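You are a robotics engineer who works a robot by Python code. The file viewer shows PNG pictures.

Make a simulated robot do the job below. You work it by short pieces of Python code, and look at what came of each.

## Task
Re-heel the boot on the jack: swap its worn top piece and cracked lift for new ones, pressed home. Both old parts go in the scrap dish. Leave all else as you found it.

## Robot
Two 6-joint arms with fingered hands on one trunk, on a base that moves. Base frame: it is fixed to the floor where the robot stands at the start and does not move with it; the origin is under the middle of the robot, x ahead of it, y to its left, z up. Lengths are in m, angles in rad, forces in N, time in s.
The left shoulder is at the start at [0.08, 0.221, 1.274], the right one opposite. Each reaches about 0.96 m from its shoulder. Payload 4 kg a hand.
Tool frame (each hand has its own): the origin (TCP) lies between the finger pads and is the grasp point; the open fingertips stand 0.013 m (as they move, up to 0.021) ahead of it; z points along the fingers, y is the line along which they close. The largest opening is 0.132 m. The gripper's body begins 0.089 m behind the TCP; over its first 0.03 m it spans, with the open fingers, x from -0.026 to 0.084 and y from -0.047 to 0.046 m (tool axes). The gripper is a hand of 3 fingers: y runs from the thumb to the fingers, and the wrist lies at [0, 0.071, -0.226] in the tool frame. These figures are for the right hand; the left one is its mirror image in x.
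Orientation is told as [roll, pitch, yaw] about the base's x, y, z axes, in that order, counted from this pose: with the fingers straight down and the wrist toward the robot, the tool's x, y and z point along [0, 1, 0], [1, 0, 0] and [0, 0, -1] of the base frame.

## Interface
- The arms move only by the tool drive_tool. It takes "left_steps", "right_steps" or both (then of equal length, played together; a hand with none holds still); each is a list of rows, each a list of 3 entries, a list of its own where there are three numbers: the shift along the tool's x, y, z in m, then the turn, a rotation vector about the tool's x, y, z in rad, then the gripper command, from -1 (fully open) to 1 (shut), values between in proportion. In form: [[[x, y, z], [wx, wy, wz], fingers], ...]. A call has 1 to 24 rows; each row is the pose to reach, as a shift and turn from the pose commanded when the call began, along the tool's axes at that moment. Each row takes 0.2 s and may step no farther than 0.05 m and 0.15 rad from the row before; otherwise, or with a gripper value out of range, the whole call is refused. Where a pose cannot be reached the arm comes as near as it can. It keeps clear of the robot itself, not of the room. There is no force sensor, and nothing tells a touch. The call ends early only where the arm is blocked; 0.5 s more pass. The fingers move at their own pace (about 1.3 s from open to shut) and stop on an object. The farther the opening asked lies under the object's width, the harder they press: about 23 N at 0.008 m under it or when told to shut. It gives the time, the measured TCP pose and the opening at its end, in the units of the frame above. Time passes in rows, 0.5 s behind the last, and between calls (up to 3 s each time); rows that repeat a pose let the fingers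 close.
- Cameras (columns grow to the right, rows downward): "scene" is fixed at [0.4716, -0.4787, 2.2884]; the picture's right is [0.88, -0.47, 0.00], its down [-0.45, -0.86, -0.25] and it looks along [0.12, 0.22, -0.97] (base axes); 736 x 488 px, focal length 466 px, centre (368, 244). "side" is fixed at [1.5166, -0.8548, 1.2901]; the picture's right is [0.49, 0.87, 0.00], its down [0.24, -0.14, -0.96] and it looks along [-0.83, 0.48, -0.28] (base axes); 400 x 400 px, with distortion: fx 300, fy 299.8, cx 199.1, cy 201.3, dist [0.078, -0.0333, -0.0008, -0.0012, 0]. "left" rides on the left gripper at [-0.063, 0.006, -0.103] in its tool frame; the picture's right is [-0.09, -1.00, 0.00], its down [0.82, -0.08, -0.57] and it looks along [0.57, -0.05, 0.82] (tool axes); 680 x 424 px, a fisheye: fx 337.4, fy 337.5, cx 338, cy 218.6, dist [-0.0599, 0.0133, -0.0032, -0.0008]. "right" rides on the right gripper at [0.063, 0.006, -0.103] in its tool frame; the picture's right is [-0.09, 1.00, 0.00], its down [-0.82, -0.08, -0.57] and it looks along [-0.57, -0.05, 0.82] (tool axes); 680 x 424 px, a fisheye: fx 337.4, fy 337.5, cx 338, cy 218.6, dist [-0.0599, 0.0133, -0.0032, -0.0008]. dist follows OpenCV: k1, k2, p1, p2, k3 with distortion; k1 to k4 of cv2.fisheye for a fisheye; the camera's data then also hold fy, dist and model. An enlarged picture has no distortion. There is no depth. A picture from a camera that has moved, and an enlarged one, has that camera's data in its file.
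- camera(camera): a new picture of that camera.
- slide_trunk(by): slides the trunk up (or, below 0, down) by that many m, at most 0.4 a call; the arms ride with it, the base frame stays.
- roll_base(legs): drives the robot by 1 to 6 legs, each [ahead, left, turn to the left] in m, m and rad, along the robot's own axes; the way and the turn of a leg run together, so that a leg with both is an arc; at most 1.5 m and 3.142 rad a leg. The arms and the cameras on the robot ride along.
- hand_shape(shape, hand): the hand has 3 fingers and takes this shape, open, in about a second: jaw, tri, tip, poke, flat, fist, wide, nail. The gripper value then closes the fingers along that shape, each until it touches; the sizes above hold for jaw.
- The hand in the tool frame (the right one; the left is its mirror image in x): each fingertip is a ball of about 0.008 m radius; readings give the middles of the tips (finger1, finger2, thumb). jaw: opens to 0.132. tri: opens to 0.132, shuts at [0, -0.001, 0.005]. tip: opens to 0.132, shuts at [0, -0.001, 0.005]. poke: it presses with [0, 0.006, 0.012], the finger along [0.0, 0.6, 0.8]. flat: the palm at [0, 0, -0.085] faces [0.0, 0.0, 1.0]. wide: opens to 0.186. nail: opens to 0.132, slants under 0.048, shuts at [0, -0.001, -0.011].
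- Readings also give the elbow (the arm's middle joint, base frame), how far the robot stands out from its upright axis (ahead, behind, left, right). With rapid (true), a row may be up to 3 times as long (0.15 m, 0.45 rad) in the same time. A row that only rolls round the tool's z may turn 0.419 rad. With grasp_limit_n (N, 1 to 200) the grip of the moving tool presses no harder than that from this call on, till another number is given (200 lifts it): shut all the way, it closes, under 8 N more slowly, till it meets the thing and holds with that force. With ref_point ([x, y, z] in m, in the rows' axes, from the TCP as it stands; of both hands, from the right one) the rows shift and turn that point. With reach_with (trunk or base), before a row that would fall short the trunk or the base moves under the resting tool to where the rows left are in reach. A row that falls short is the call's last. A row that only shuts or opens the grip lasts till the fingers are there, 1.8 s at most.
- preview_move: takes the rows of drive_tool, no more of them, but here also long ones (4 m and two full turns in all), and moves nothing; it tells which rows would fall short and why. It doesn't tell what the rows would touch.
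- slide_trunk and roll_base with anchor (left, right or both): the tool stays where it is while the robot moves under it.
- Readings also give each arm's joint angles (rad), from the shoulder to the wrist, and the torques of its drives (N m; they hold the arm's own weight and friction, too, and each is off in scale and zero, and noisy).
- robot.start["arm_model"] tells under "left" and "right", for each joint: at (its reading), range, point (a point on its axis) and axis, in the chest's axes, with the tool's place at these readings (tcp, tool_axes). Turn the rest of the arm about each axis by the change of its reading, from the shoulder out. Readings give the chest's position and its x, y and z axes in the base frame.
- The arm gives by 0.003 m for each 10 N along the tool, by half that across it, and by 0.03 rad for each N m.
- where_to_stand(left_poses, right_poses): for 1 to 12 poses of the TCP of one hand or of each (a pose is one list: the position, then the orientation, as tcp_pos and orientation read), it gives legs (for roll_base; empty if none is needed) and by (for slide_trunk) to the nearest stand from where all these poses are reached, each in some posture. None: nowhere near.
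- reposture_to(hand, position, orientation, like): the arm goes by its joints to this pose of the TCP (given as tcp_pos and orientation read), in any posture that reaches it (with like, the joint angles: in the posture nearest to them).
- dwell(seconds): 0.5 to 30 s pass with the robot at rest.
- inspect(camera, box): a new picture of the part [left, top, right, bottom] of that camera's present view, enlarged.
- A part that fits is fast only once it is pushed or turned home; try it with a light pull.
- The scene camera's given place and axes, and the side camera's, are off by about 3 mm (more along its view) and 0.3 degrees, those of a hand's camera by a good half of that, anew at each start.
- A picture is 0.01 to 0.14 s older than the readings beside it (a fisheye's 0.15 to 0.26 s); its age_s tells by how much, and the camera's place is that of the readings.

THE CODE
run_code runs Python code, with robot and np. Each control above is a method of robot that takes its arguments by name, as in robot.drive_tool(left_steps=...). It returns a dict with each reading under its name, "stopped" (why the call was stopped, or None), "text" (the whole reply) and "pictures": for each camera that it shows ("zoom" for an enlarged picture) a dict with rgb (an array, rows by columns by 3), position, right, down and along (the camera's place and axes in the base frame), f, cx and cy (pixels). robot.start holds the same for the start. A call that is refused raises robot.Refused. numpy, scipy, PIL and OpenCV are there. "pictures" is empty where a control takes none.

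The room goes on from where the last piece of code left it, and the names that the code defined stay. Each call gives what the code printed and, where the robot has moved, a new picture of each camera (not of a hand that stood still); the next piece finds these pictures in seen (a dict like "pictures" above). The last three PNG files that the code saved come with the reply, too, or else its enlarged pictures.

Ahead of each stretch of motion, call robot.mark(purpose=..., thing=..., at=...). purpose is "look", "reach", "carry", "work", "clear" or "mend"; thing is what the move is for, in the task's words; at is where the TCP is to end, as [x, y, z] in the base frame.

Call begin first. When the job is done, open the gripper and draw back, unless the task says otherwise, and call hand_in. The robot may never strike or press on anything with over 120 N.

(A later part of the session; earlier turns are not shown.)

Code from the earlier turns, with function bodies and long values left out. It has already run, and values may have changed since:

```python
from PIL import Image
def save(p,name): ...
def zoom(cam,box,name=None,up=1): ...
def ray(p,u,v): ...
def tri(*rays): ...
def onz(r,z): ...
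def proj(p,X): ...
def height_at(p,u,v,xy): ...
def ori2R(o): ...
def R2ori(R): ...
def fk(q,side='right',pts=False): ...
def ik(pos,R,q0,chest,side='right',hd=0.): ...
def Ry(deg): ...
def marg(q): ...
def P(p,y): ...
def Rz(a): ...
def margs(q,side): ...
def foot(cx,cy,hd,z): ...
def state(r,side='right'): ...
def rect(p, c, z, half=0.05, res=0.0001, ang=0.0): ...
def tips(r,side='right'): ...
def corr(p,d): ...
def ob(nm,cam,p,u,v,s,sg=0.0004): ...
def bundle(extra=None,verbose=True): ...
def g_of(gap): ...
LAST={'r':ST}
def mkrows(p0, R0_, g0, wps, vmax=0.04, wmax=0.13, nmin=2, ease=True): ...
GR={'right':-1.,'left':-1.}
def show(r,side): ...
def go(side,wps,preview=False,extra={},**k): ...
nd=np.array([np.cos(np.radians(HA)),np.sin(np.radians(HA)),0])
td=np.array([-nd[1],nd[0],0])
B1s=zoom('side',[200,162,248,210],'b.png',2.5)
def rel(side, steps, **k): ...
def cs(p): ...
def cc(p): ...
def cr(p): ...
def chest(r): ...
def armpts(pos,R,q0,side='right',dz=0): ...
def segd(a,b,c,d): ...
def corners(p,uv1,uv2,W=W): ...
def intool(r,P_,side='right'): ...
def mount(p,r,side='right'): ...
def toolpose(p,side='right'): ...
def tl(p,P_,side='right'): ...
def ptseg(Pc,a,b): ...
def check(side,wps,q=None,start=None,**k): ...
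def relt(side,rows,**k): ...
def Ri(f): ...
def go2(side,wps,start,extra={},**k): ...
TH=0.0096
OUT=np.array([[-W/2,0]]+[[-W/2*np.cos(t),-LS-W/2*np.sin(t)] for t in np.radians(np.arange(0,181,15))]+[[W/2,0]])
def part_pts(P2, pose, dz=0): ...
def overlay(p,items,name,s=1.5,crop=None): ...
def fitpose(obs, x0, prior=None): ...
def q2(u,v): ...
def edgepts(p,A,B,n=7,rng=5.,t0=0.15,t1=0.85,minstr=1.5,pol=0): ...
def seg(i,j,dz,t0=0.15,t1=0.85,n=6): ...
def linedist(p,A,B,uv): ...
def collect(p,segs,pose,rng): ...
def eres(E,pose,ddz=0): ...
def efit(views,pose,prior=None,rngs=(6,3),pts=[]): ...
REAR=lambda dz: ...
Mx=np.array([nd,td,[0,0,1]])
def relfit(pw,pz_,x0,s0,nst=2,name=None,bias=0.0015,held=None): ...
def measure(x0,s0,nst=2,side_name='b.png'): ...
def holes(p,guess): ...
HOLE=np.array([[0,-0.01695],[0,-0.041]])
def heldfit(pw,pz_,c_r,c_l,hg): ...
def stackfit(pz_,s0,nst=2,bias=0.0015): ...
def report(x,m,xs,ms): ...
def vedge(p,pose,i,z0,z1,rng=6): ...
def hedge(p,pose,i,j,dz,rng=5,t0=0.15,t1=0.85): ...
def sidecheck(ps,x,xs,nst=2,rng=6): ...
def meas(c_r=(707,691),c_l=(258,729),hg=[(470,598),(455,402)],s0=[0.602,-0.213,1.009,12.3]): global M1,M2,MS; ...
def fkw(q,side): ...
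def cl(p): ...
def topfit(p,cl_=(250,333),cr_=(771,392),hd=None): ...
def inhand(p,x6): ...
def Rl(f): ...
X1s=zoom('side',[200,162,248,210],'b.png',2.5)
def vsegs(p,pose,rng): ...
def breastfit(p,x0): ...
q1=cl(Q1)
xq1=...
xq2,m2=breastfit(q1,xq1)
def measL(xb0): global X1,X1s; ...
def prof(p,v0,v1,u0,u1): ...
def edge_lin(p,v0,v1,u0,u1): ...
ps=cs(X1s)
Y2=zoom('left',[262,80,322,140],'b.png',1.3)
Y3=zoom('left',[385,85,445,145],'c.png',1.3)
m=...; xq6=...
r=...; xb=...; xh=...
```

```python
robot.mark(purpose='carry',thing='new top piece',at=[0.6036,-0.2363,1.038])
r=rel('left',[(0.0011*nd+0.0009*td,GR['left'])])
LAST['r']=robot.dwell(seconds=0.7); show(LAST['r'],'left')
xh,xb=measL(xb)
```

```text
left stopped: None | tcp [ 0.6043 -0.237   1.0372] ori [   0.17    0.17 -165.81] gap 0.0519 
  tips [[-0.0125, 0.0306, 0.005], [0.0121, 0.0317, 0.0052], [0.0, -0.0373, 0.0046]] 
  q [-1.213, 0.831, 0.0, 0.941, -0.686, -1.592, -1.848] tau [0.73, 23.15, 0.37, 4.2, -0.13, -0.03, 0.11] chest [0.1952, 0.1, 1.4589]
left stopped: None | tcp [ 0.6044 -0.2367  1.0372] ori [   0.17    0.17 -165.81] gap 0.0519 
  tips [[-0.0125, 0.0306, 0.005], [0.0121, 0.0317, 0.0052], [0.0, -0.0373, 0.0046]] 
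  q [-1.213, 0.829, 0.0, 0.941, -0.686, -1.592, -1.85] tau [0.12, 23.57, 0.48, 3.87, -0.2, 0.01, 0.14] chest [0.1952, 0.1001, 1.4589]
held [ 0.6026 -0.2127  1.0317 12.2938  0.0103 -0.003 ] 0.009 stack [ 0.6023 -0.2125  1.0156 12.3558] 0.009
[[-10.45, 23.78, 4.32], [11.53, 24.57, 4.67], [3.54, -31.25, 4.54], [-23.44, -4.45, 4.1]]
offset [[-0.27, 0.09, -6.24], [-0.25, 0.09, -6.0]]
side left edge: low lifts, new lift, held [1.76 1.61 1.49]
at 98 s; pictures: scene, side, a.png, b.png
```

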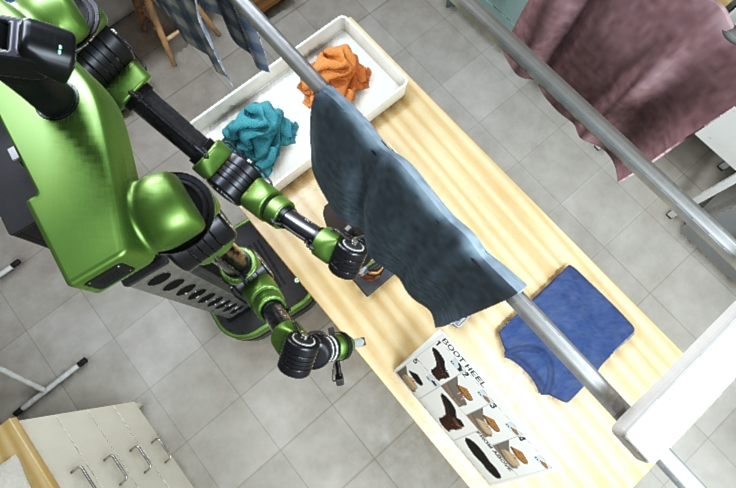

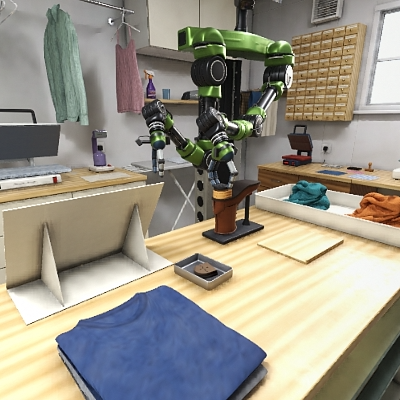

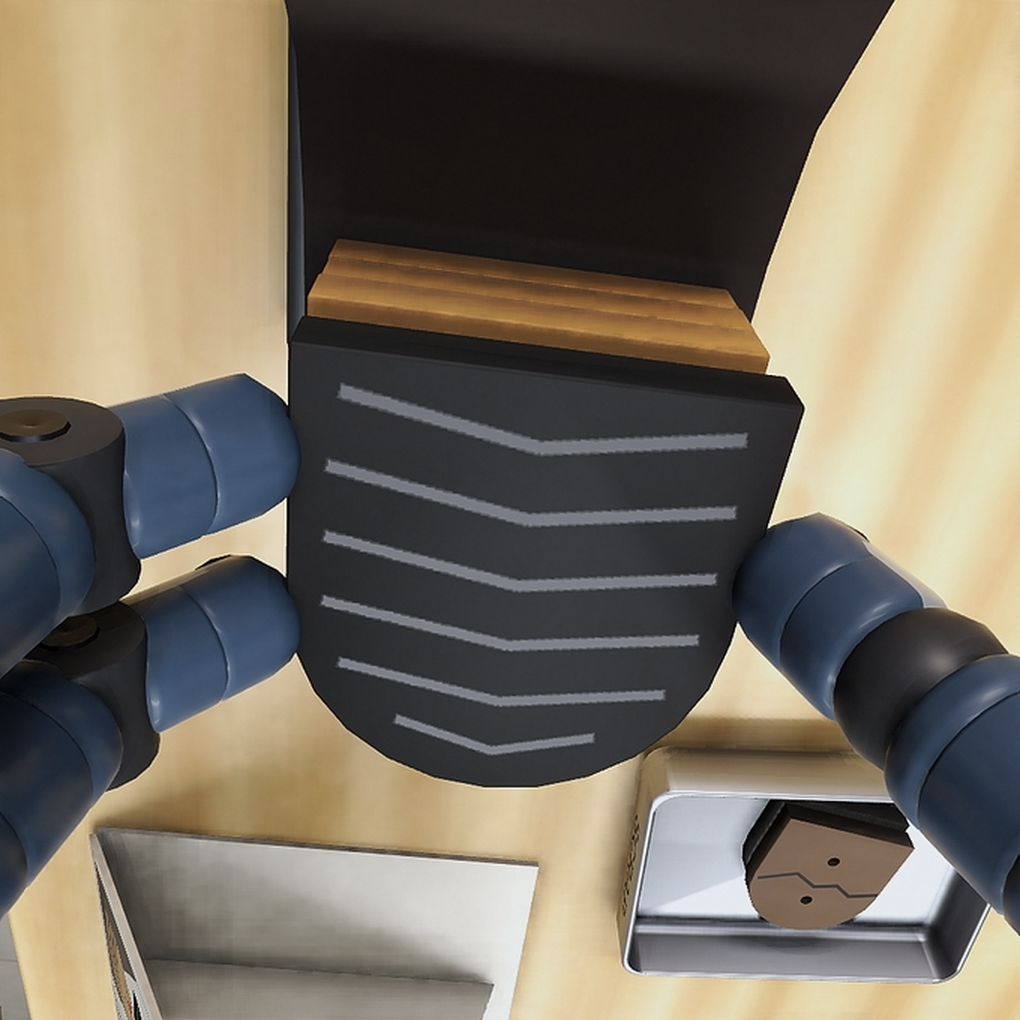

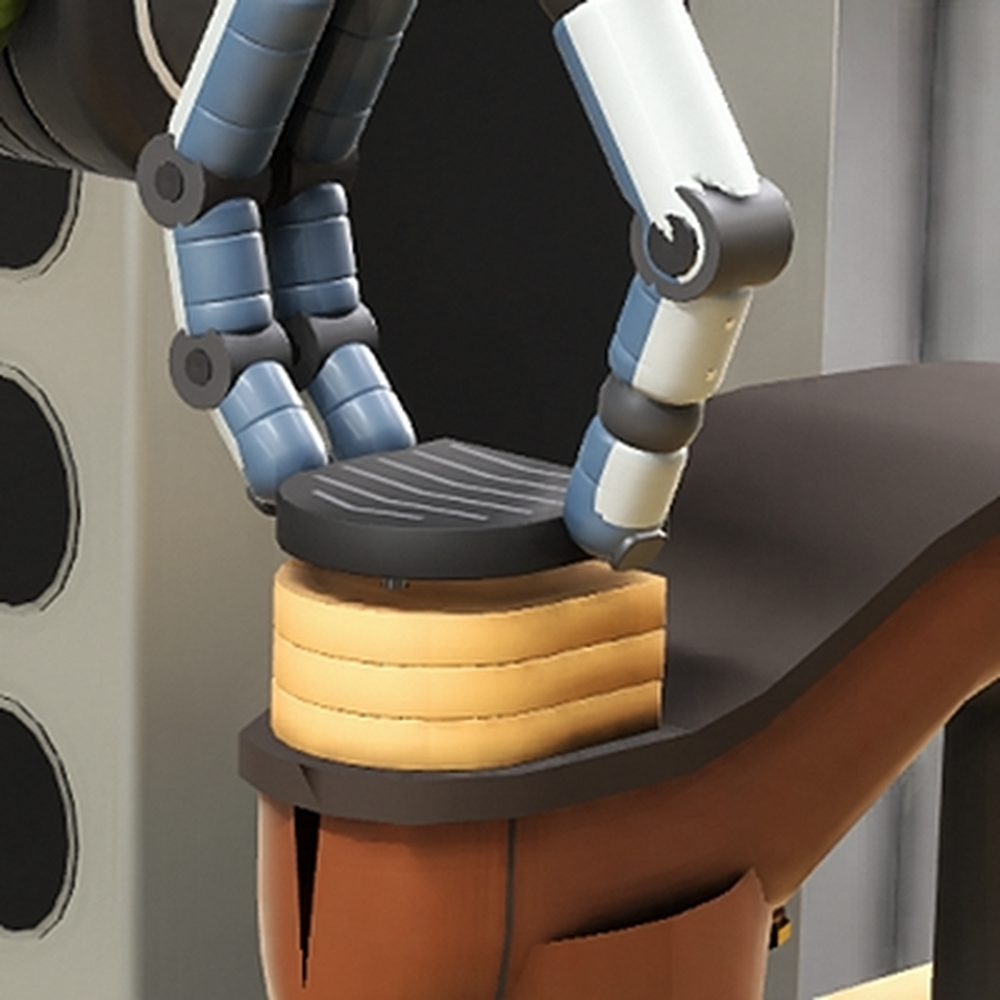

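```python
robot.mark(purpose='work',thing='new top piece',at=[0.6042,-0.2367,1.031])
Z=np.array([0,0,1.])
r=rel('left',[(-0.0001*nd-0.001*Z,GR['left']),(-0.0002*nd-0.002*Z,GR['left']),(-0.0002*nd-0.003*Z,GR['left'])])
xh,xb=measL(xb)
```

```text
left stopped: None | tcp [ 0.6034 -0.2369  1.0352] ori [   0.17    0.17 -165.81] gap 0.0519 
  tips [[-0.0125, 0.0306, 0.005], [0.0121, 0.0317, 0.0052], [0.0, -0.0373, 0.0046]] 
  q [-1.215, 0.829, 0.0, 0.935, -0.686, -1.587, -1.843] tau [0.01, 22.94, 0.38, 3.57, -0.2, 0.12, 0.21] chest [0.1952, 0.1001, 1.4589]
held [ 0.6019 -0.2135  1.0302 12.2029  0.0136 -0.0018] 0.009 stack [ 0.6021 -0.2129  1.0157 12.2758] 0.013
[[-10.46, 23.78, 4.32], [11.52, 24.58, 4.67], [3.54, -31.25, 4.54], [-23.44, -4.46, 4.11]]
offset [[0.38, 0.42, -4.71], [0.41, 0.41, -4.38]]
side left edge: low lifts, new lift, held [1.35 1.21 1.27]
at 99 s; pictures: scene, side, a.png, b.png
```

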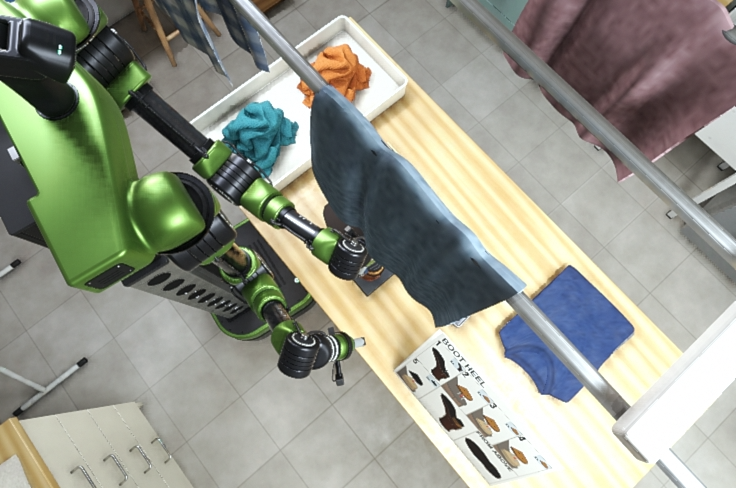

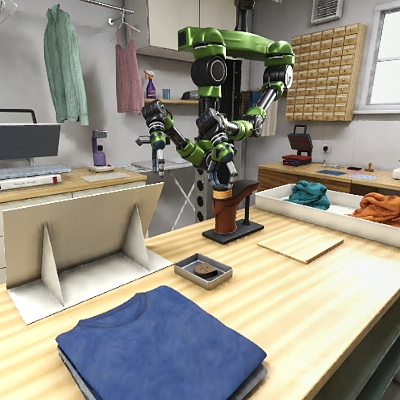

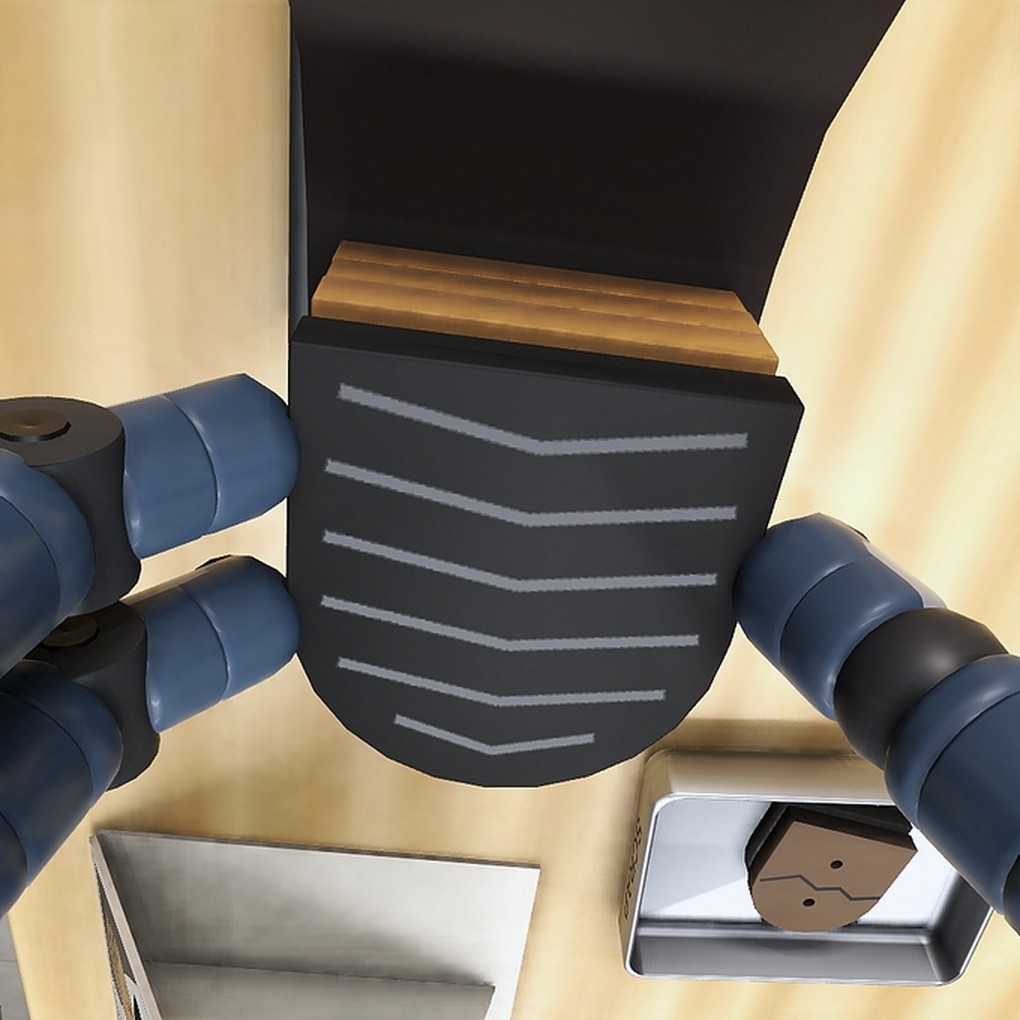

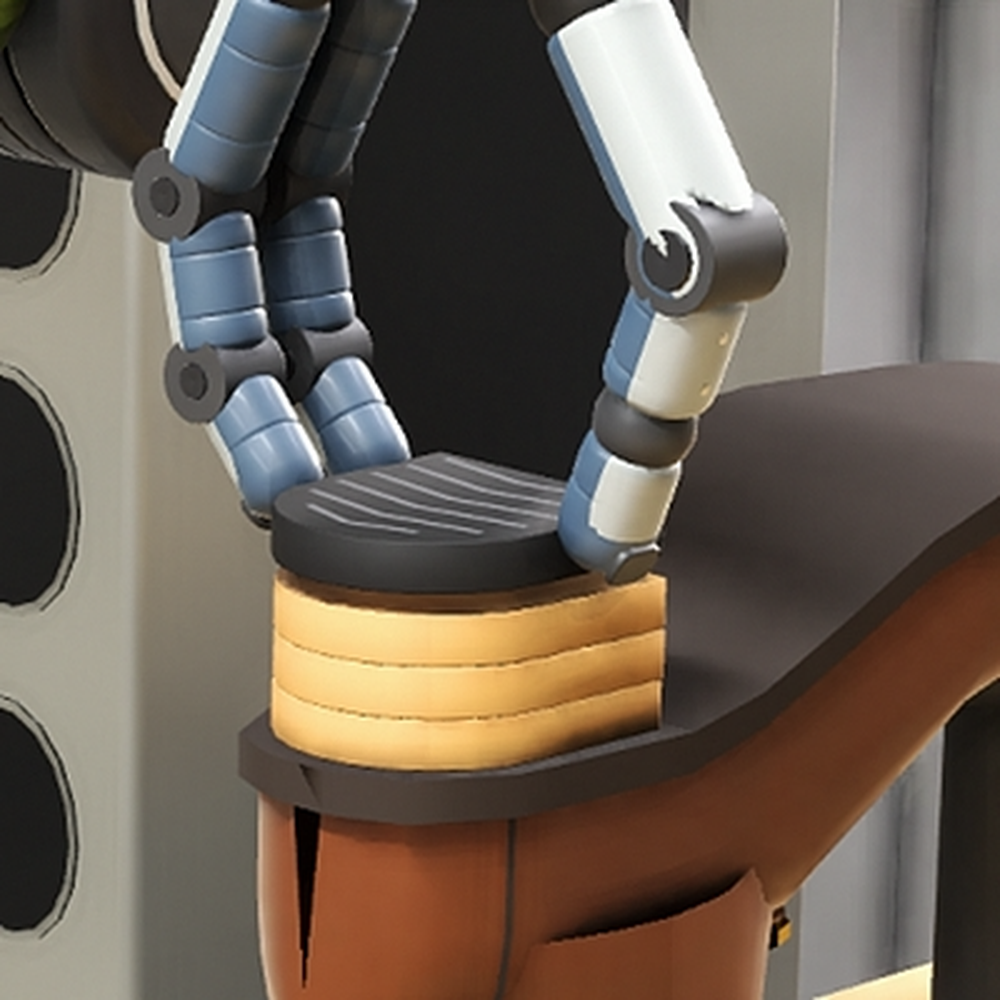

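```python
d=0.0002*nd+0.0002*td
r=rel('left',[(d*0.5-0.0015*Z,GR['left']),(d-0.003*Z,GR['left']),(d-0.0045*Z,GR['left'])])
xh,xb=measL(xb)
```

```text
left stopped: None | tcp [ 0.6038 -0.2364  1.0311] ori [   0.06    0.17 -165.81] gap 0.0519 
  tips [[-0.0125, 0.0306, 0.005], [0.0121, 0.0317, 0.0052], [0.0, -0.0373, 0.0046]] 
  q [-1.213, 0.829, 0.0, 0.922, -0.686, -1.578, -1.836] tau [0.23, 22.89, 0.49, 3.05, -0.08, 0.13, 0.21] chest [0.1951, 0.1002, 1.459]
held [ 0.6024 -0.2138  1.0261 12.2492  0.0104 -0.001 ] 0.008 stack [ 0.6029 -0.2139  1.0159 12.2489] 0.01
[[-10.43, 23.76, 4.34], [11.55, 24.54, 4.63], [3.51, -31.28, 4.63], [-23.44, -4.46, 4.23]]
offset [[0.49, -0.23, -0.4], [0.49, -0.23, -0.15]]
side left edge: low lifts, new lift, held [0.9  1.03 0.96]
at 100 s; pictures: scene, left, side, a.png, b.png
```

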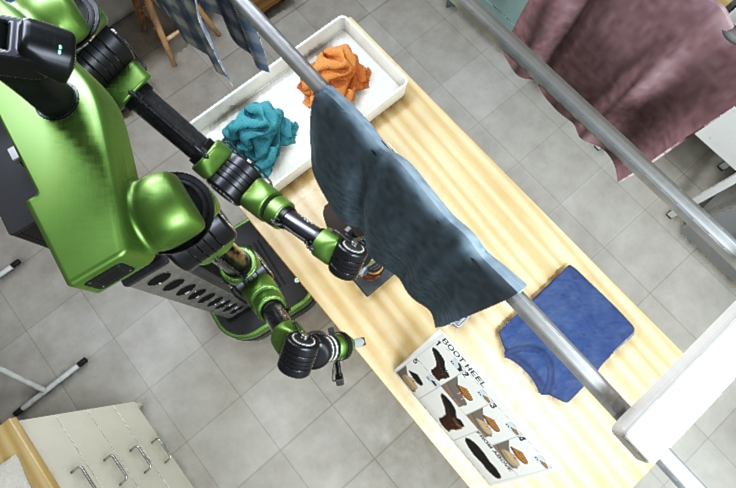

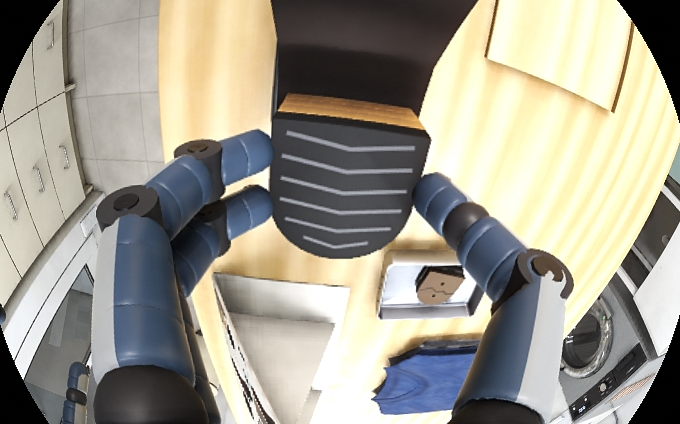

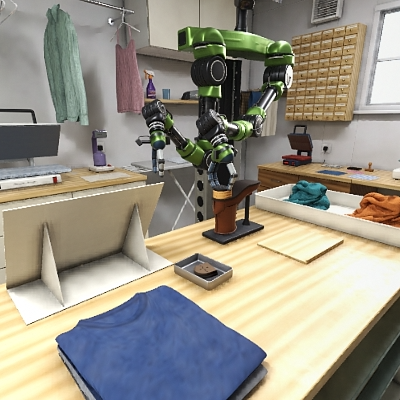

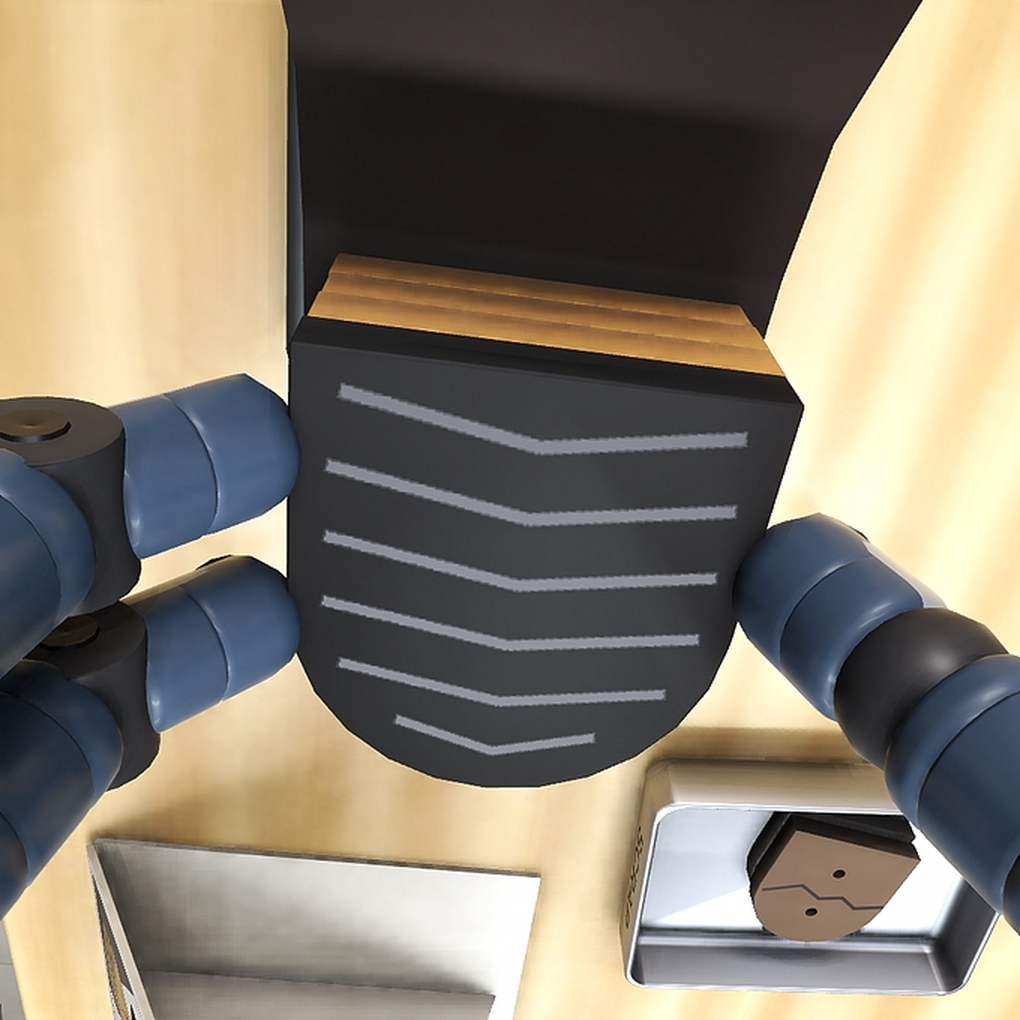

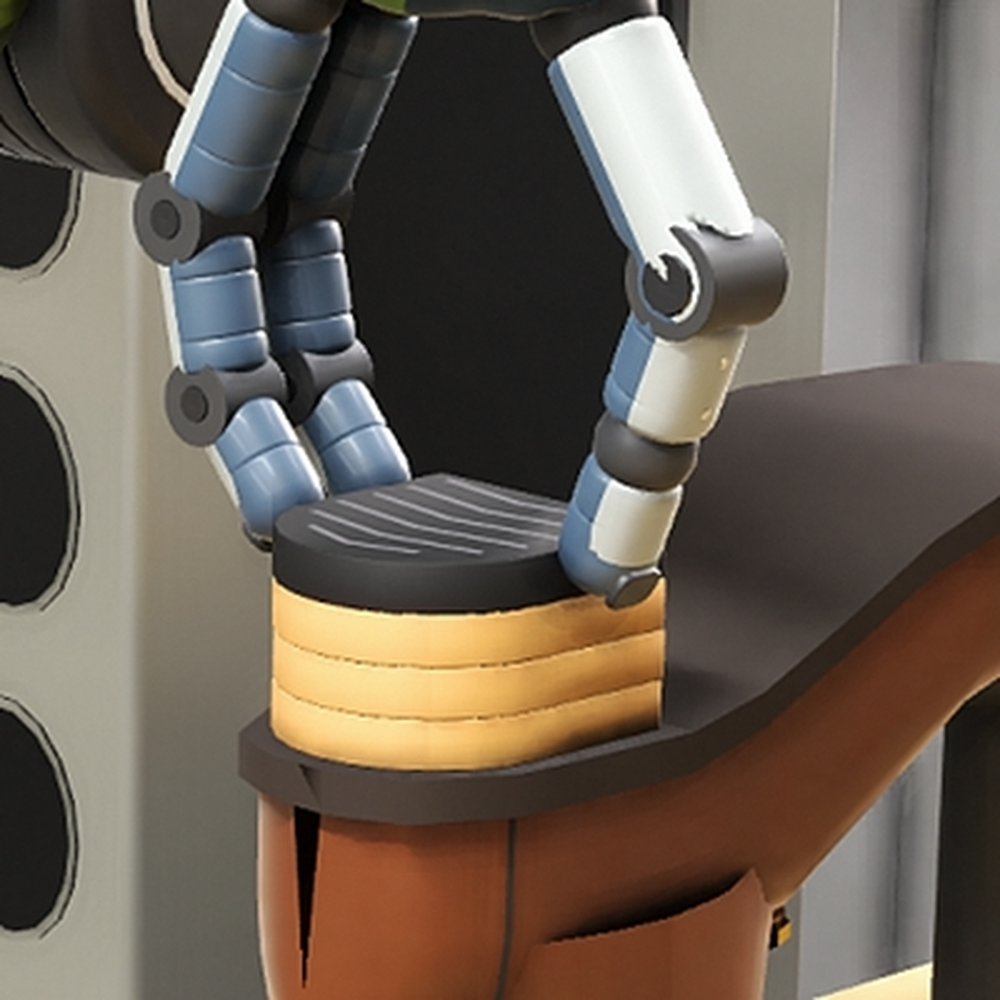

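```python
p=zoom('scene',[390,325,560,488],'a.png',1.5)
im=Image.open('a.png').rotate(45,Image.BICUBIC,expand=True); im.save('a.png')
Image.fromarray(B1s['rgb']).resize((1000,1000),Image.LANCZOS).save('b.png')
```

```text
at 100 s; pictures: a.png, b.png
```

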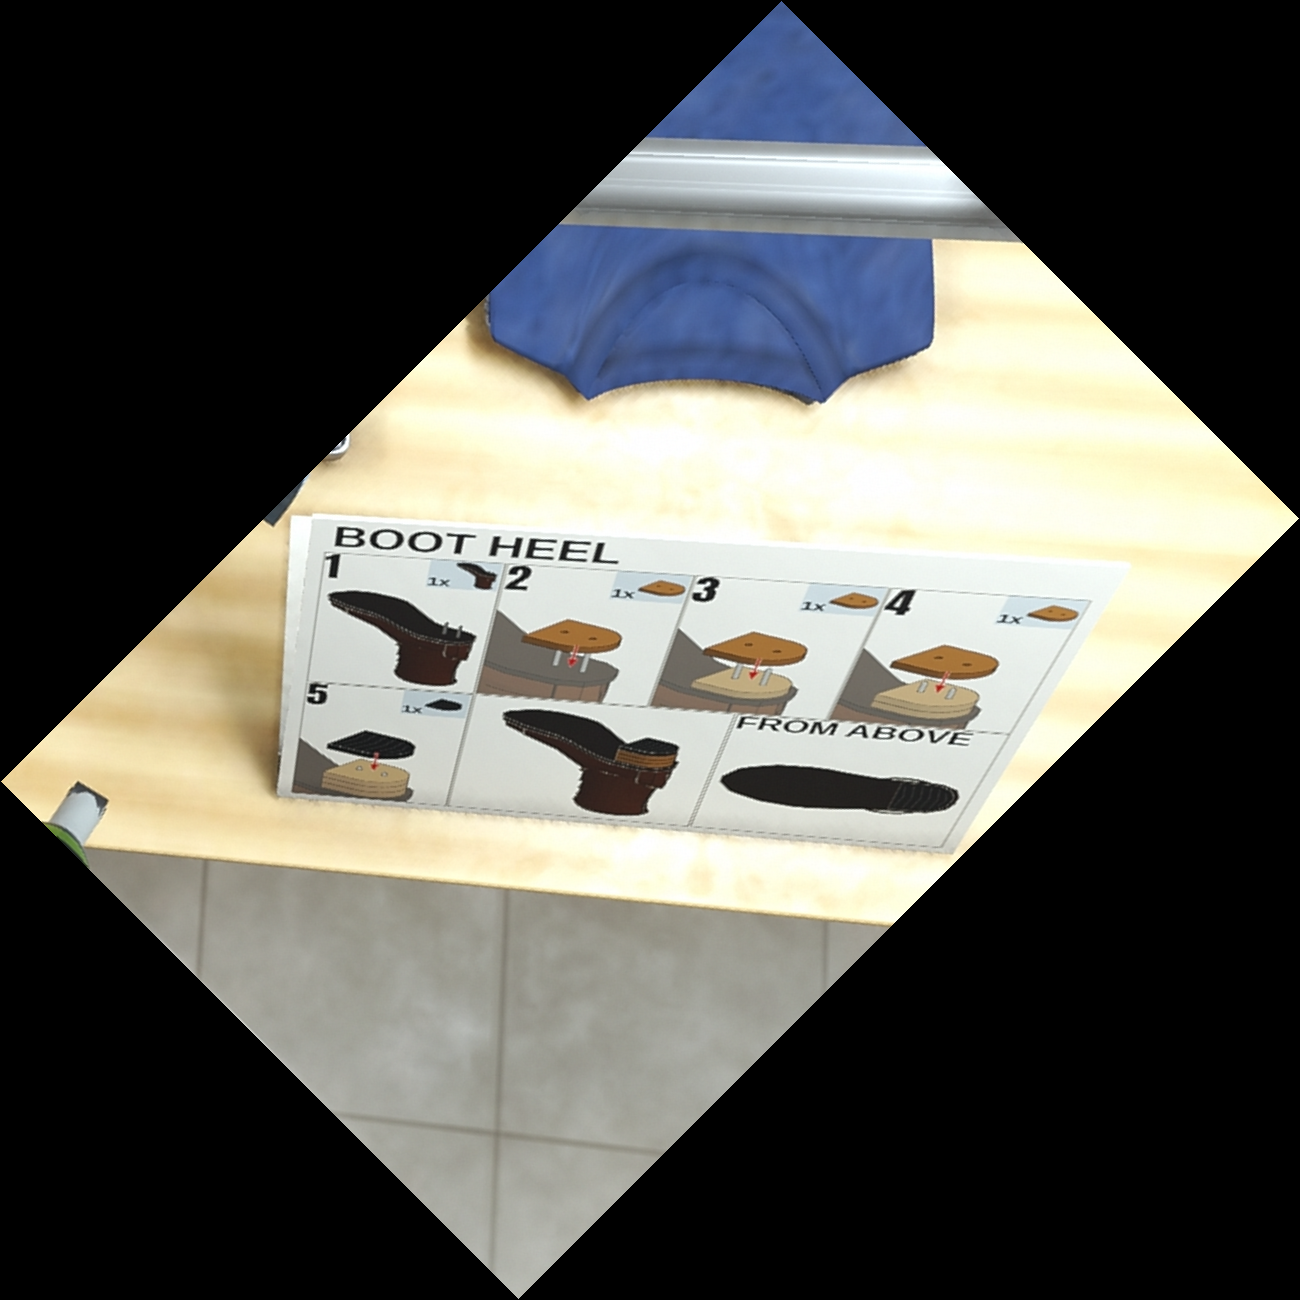

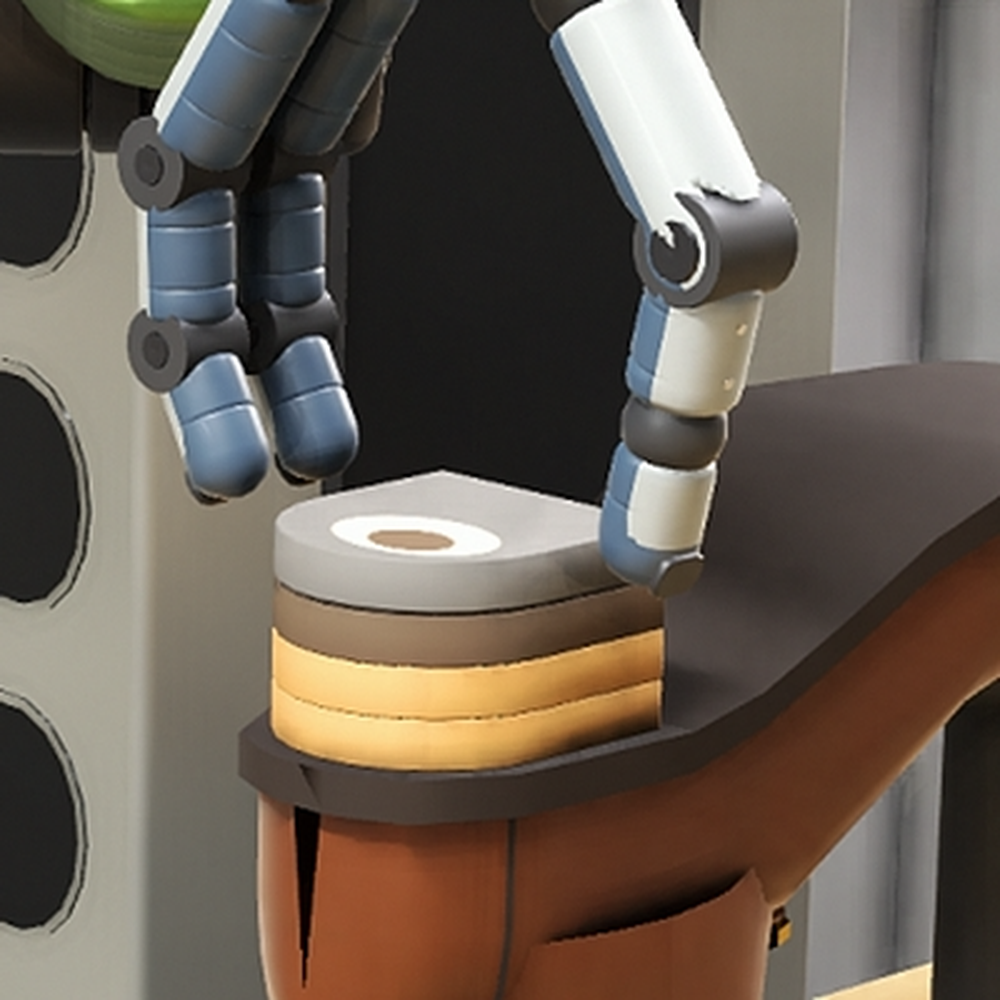

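```python
robot.mark(purpose='work',thing='new top piece',at=[0.604,-0.2364,1.029])
g=GR['left']
r=rel('left',[(-0.001*Z,g),(-0.002*Z,g),(-0.004*Z,g),(-0.006*Z,g),(-0.008*Z,g),(-0.010*Z,g)],grasp_limit_n=200)
xh,xb=measL(xb)
```

```text
left stopped: None | tcp [ 0.6048 -0.2368  1.0287] ori [   0.46    0.34 -165.93] gap 0.0509 
  tips [[-0.0125, 0.0306, 0.005], [0.0122, 0.0311, 0.0044], [0.0004, -0.0356, 0.0033]] 
  q [-1.211, 0.829, 0.0, 0.913, -0.684, -1.564, -1.829] tau [0.27, 13.48, 0.39, -2.17, 0.94, 0.07, 0.29] chest [0.1935, 0.1009, 1.4586]
held [ 0.6027 -0.2129  1.0268 12.2185  0.0064 -0.0069] 0.009 stack [ 0.6028 -0.2127  1.0162 12.2109] 0.011
[[-10.56, 24.25, 1.87], [11.42, 25.01, 2.25], [3.35, -30.81, 1.99], [-23.59, -3.97, 1.59]]
offset [[0.08, 0.05, -0.93], [0.08, 0.05, -0.77]]
side left edge: low lifts, new lift, held [1.8  1.96 1.73]
at 101 s; pictures: scene, side, a.png, b.png
```

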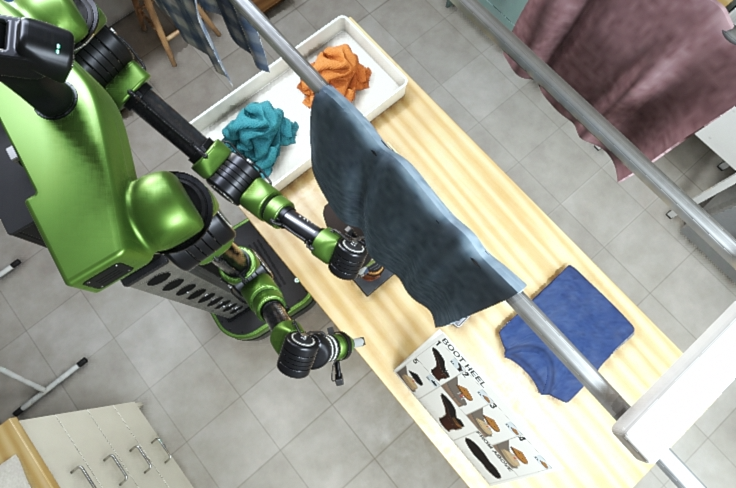

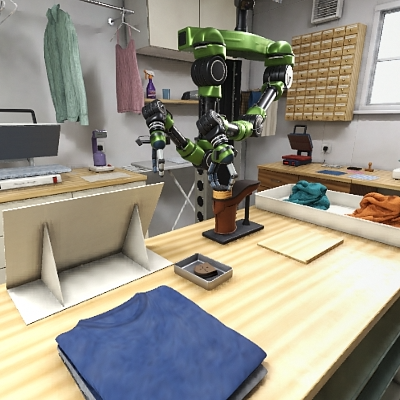

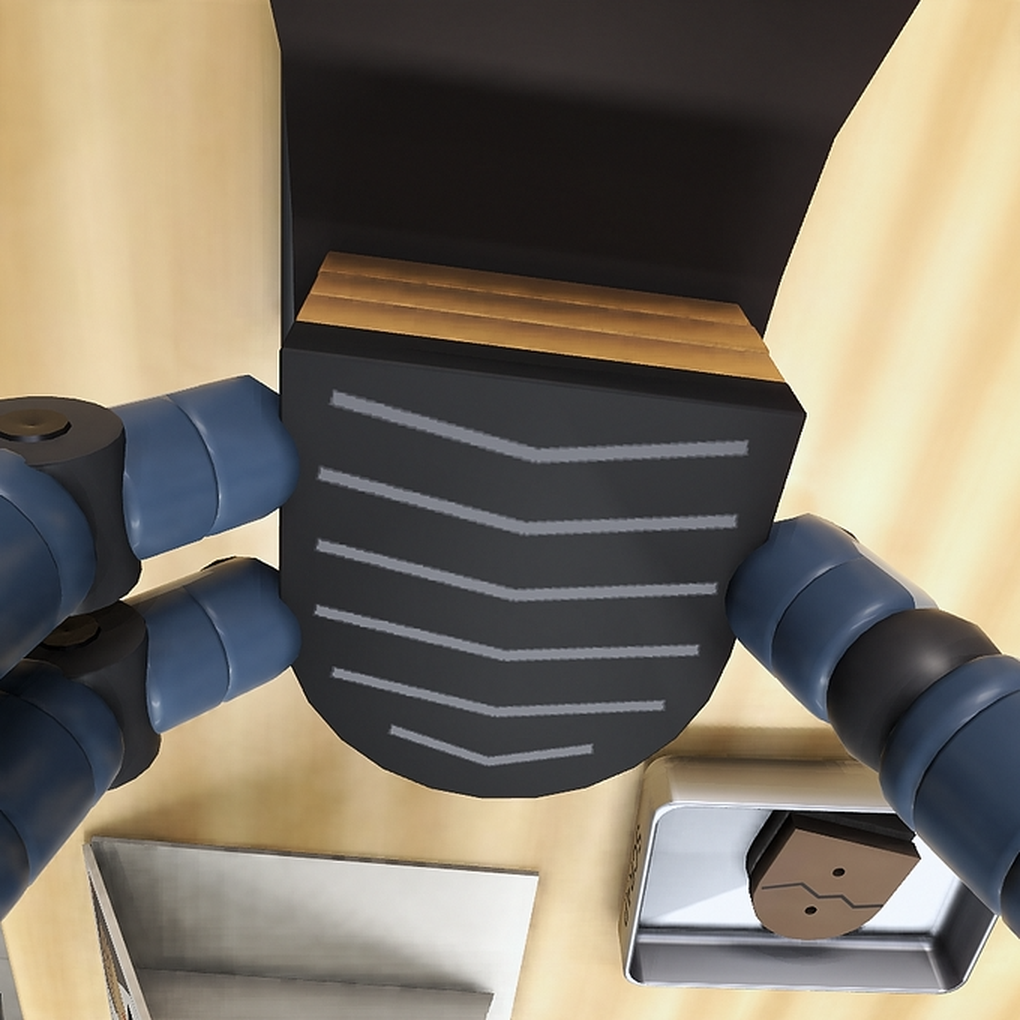

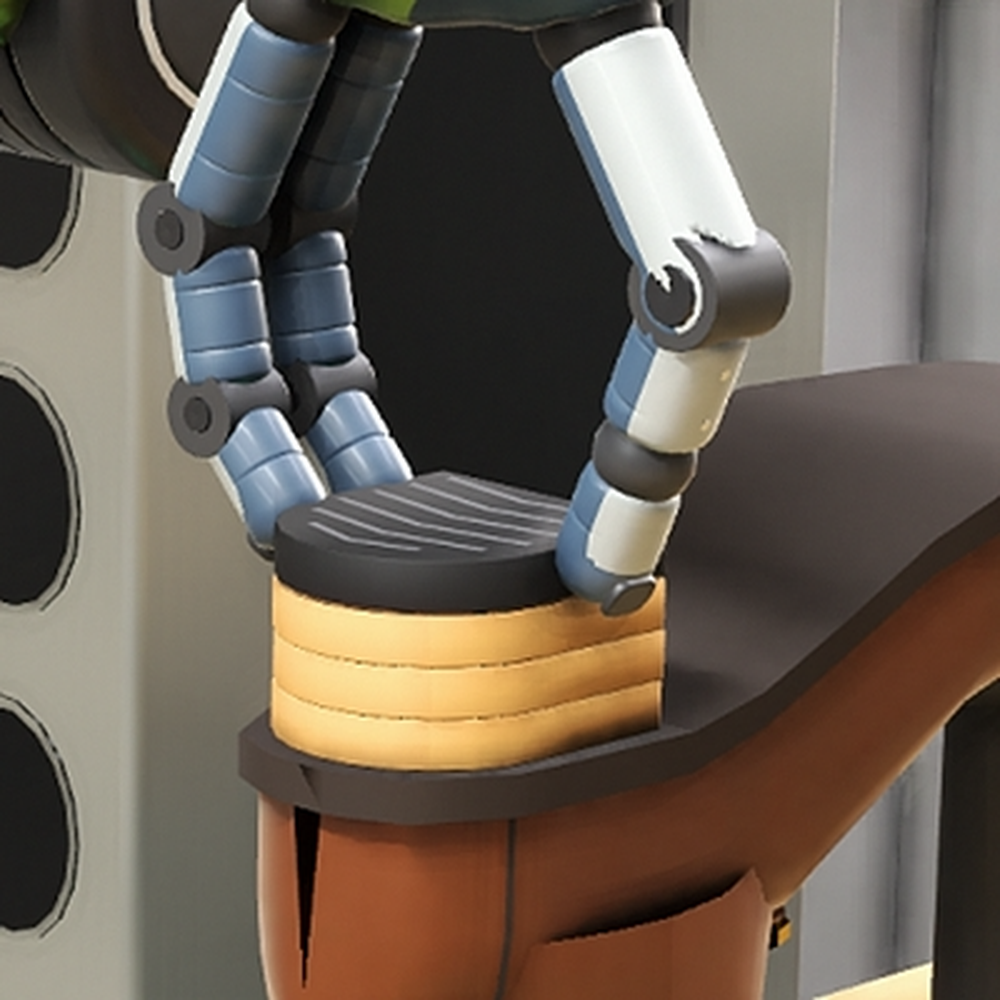

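```python
S_press=X1s
robot.mark(purpose='work',thing='new top piece',at=[0.604,-0.2364,1.031])
r=rel('left',[(0.003*Z,g),(0.006*Z,g),(0.009*Z,g),(0.0105*Z,g)])
xh,xb=measL(xb)
```

```text
left stopped: None | tcp [ 0.6055 -0.2368  1.0314] ori [   0.17    0.29 -165.81] gap 0.051 
  tips [[-0.0125, 0.0306, 0.005], [0.0122, 0.0311, 0.0044], [0.0004, -0.0356, 0.0033]] 
  q [-1.211, 0.827, 0.0, 0.925, -0.684, -1.576, -1.838] tau [0.1, 20.98, 0.44, 3.02, -0.17, -0.24, 0.05] chest [0.1945, 0.1, 1.4584]
held [ 0.6025 -0.212   1.0266 12.1733  0.0076 -0.0043] 0.007 stack [ 0.6026 -0.2119  1.0158 12.1968] 0.011
[[-10.7, 24.37, 2.96], [11.29, 25.15, 3.23], [3.24, -30.67, 3.01], [-23.71, -3.85, 2.74]]
offset [[0.06, 0.07, -1.03], [0.07, 0.07, -0.85]]
side left edge: low lifts, new lift, held [2.28 2.38 2.13]
at 102 s; pictures: scene, side, a.png, b.png
```

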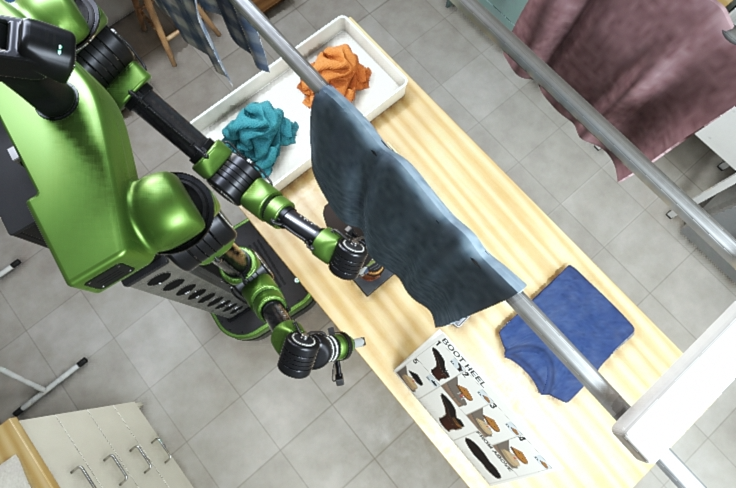

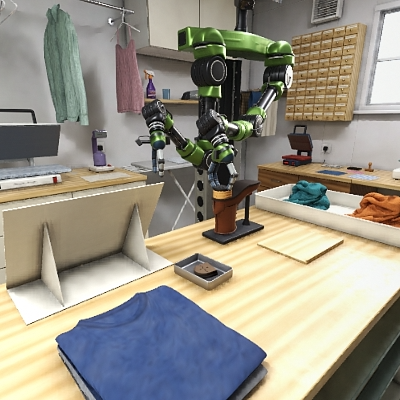

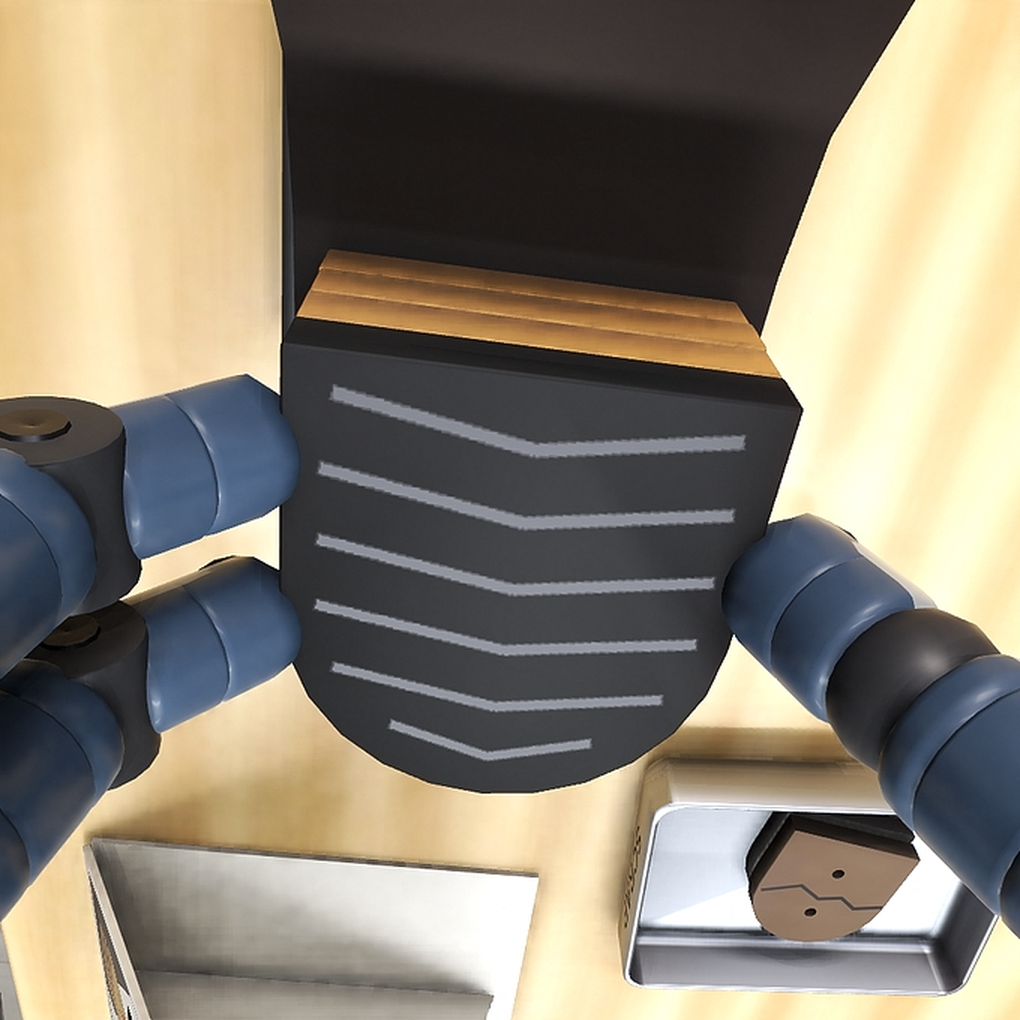

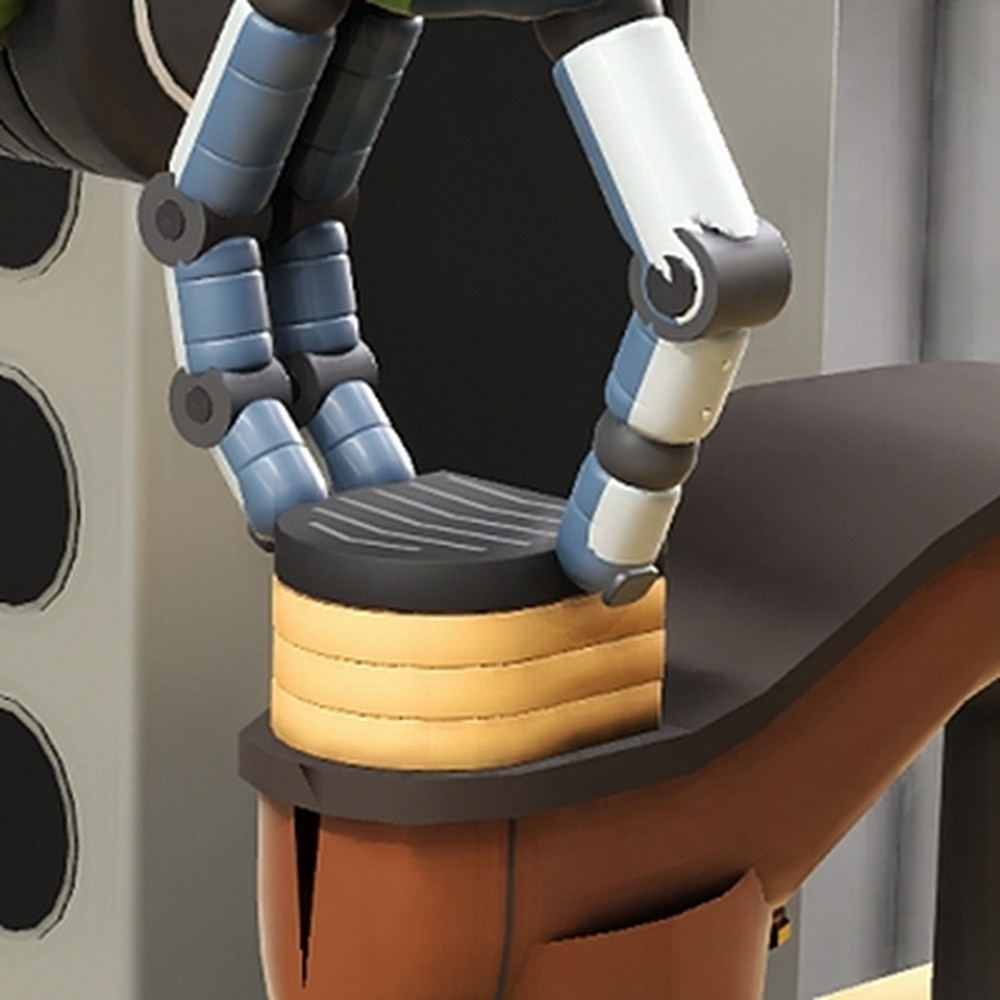

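```python
S_neutral=X1s
r=rel('left',[(0.0015*Z-0.0004*nd,g),(0.003*Z-0.0008*nd,g)])
xh,xb=measL(xb)
```

```text
left stopped: None | tcp [ 0.6034 -0.2382  1.0372] ori [   0.34    0.46 -165.99] gap 0.042 
  tips [[-0.0117, 0.0248, 0.0037], [0.0128, 0.0252, 0.0039], [-0.0002, -0.0284, 0.0027]] 
  q [-1.215, 0.831, 0.0, 0.937, -0.688, -1.587, -1.843] tau [1.31, 19.42, 0.46, 1.38, 0.1, -0.31, 0.03] chest [0.1938, 0.1012, 1.4592]
held [ 0.6016 -0.2144  1.0314 12.3533  0.0032 -0.0039] 0.007 stack [ 0.6019 -0.2126  1.0125 12.438 ] 0.064
[[-10.75, 24.04, 5.86], [11.23, 24.81, 6.12], [3.18, -31.0, 6.19], [-23.77, -4.18, 5.79]]
offset [[0.73, 1.71, -9.34], [0.77, 1.71, -9.26]]
side left edge: low lifts, new lift, held [ 1.55  1.63 -0.28]
at 103 s; pictures: scene, left, side, a.png, b.png
```

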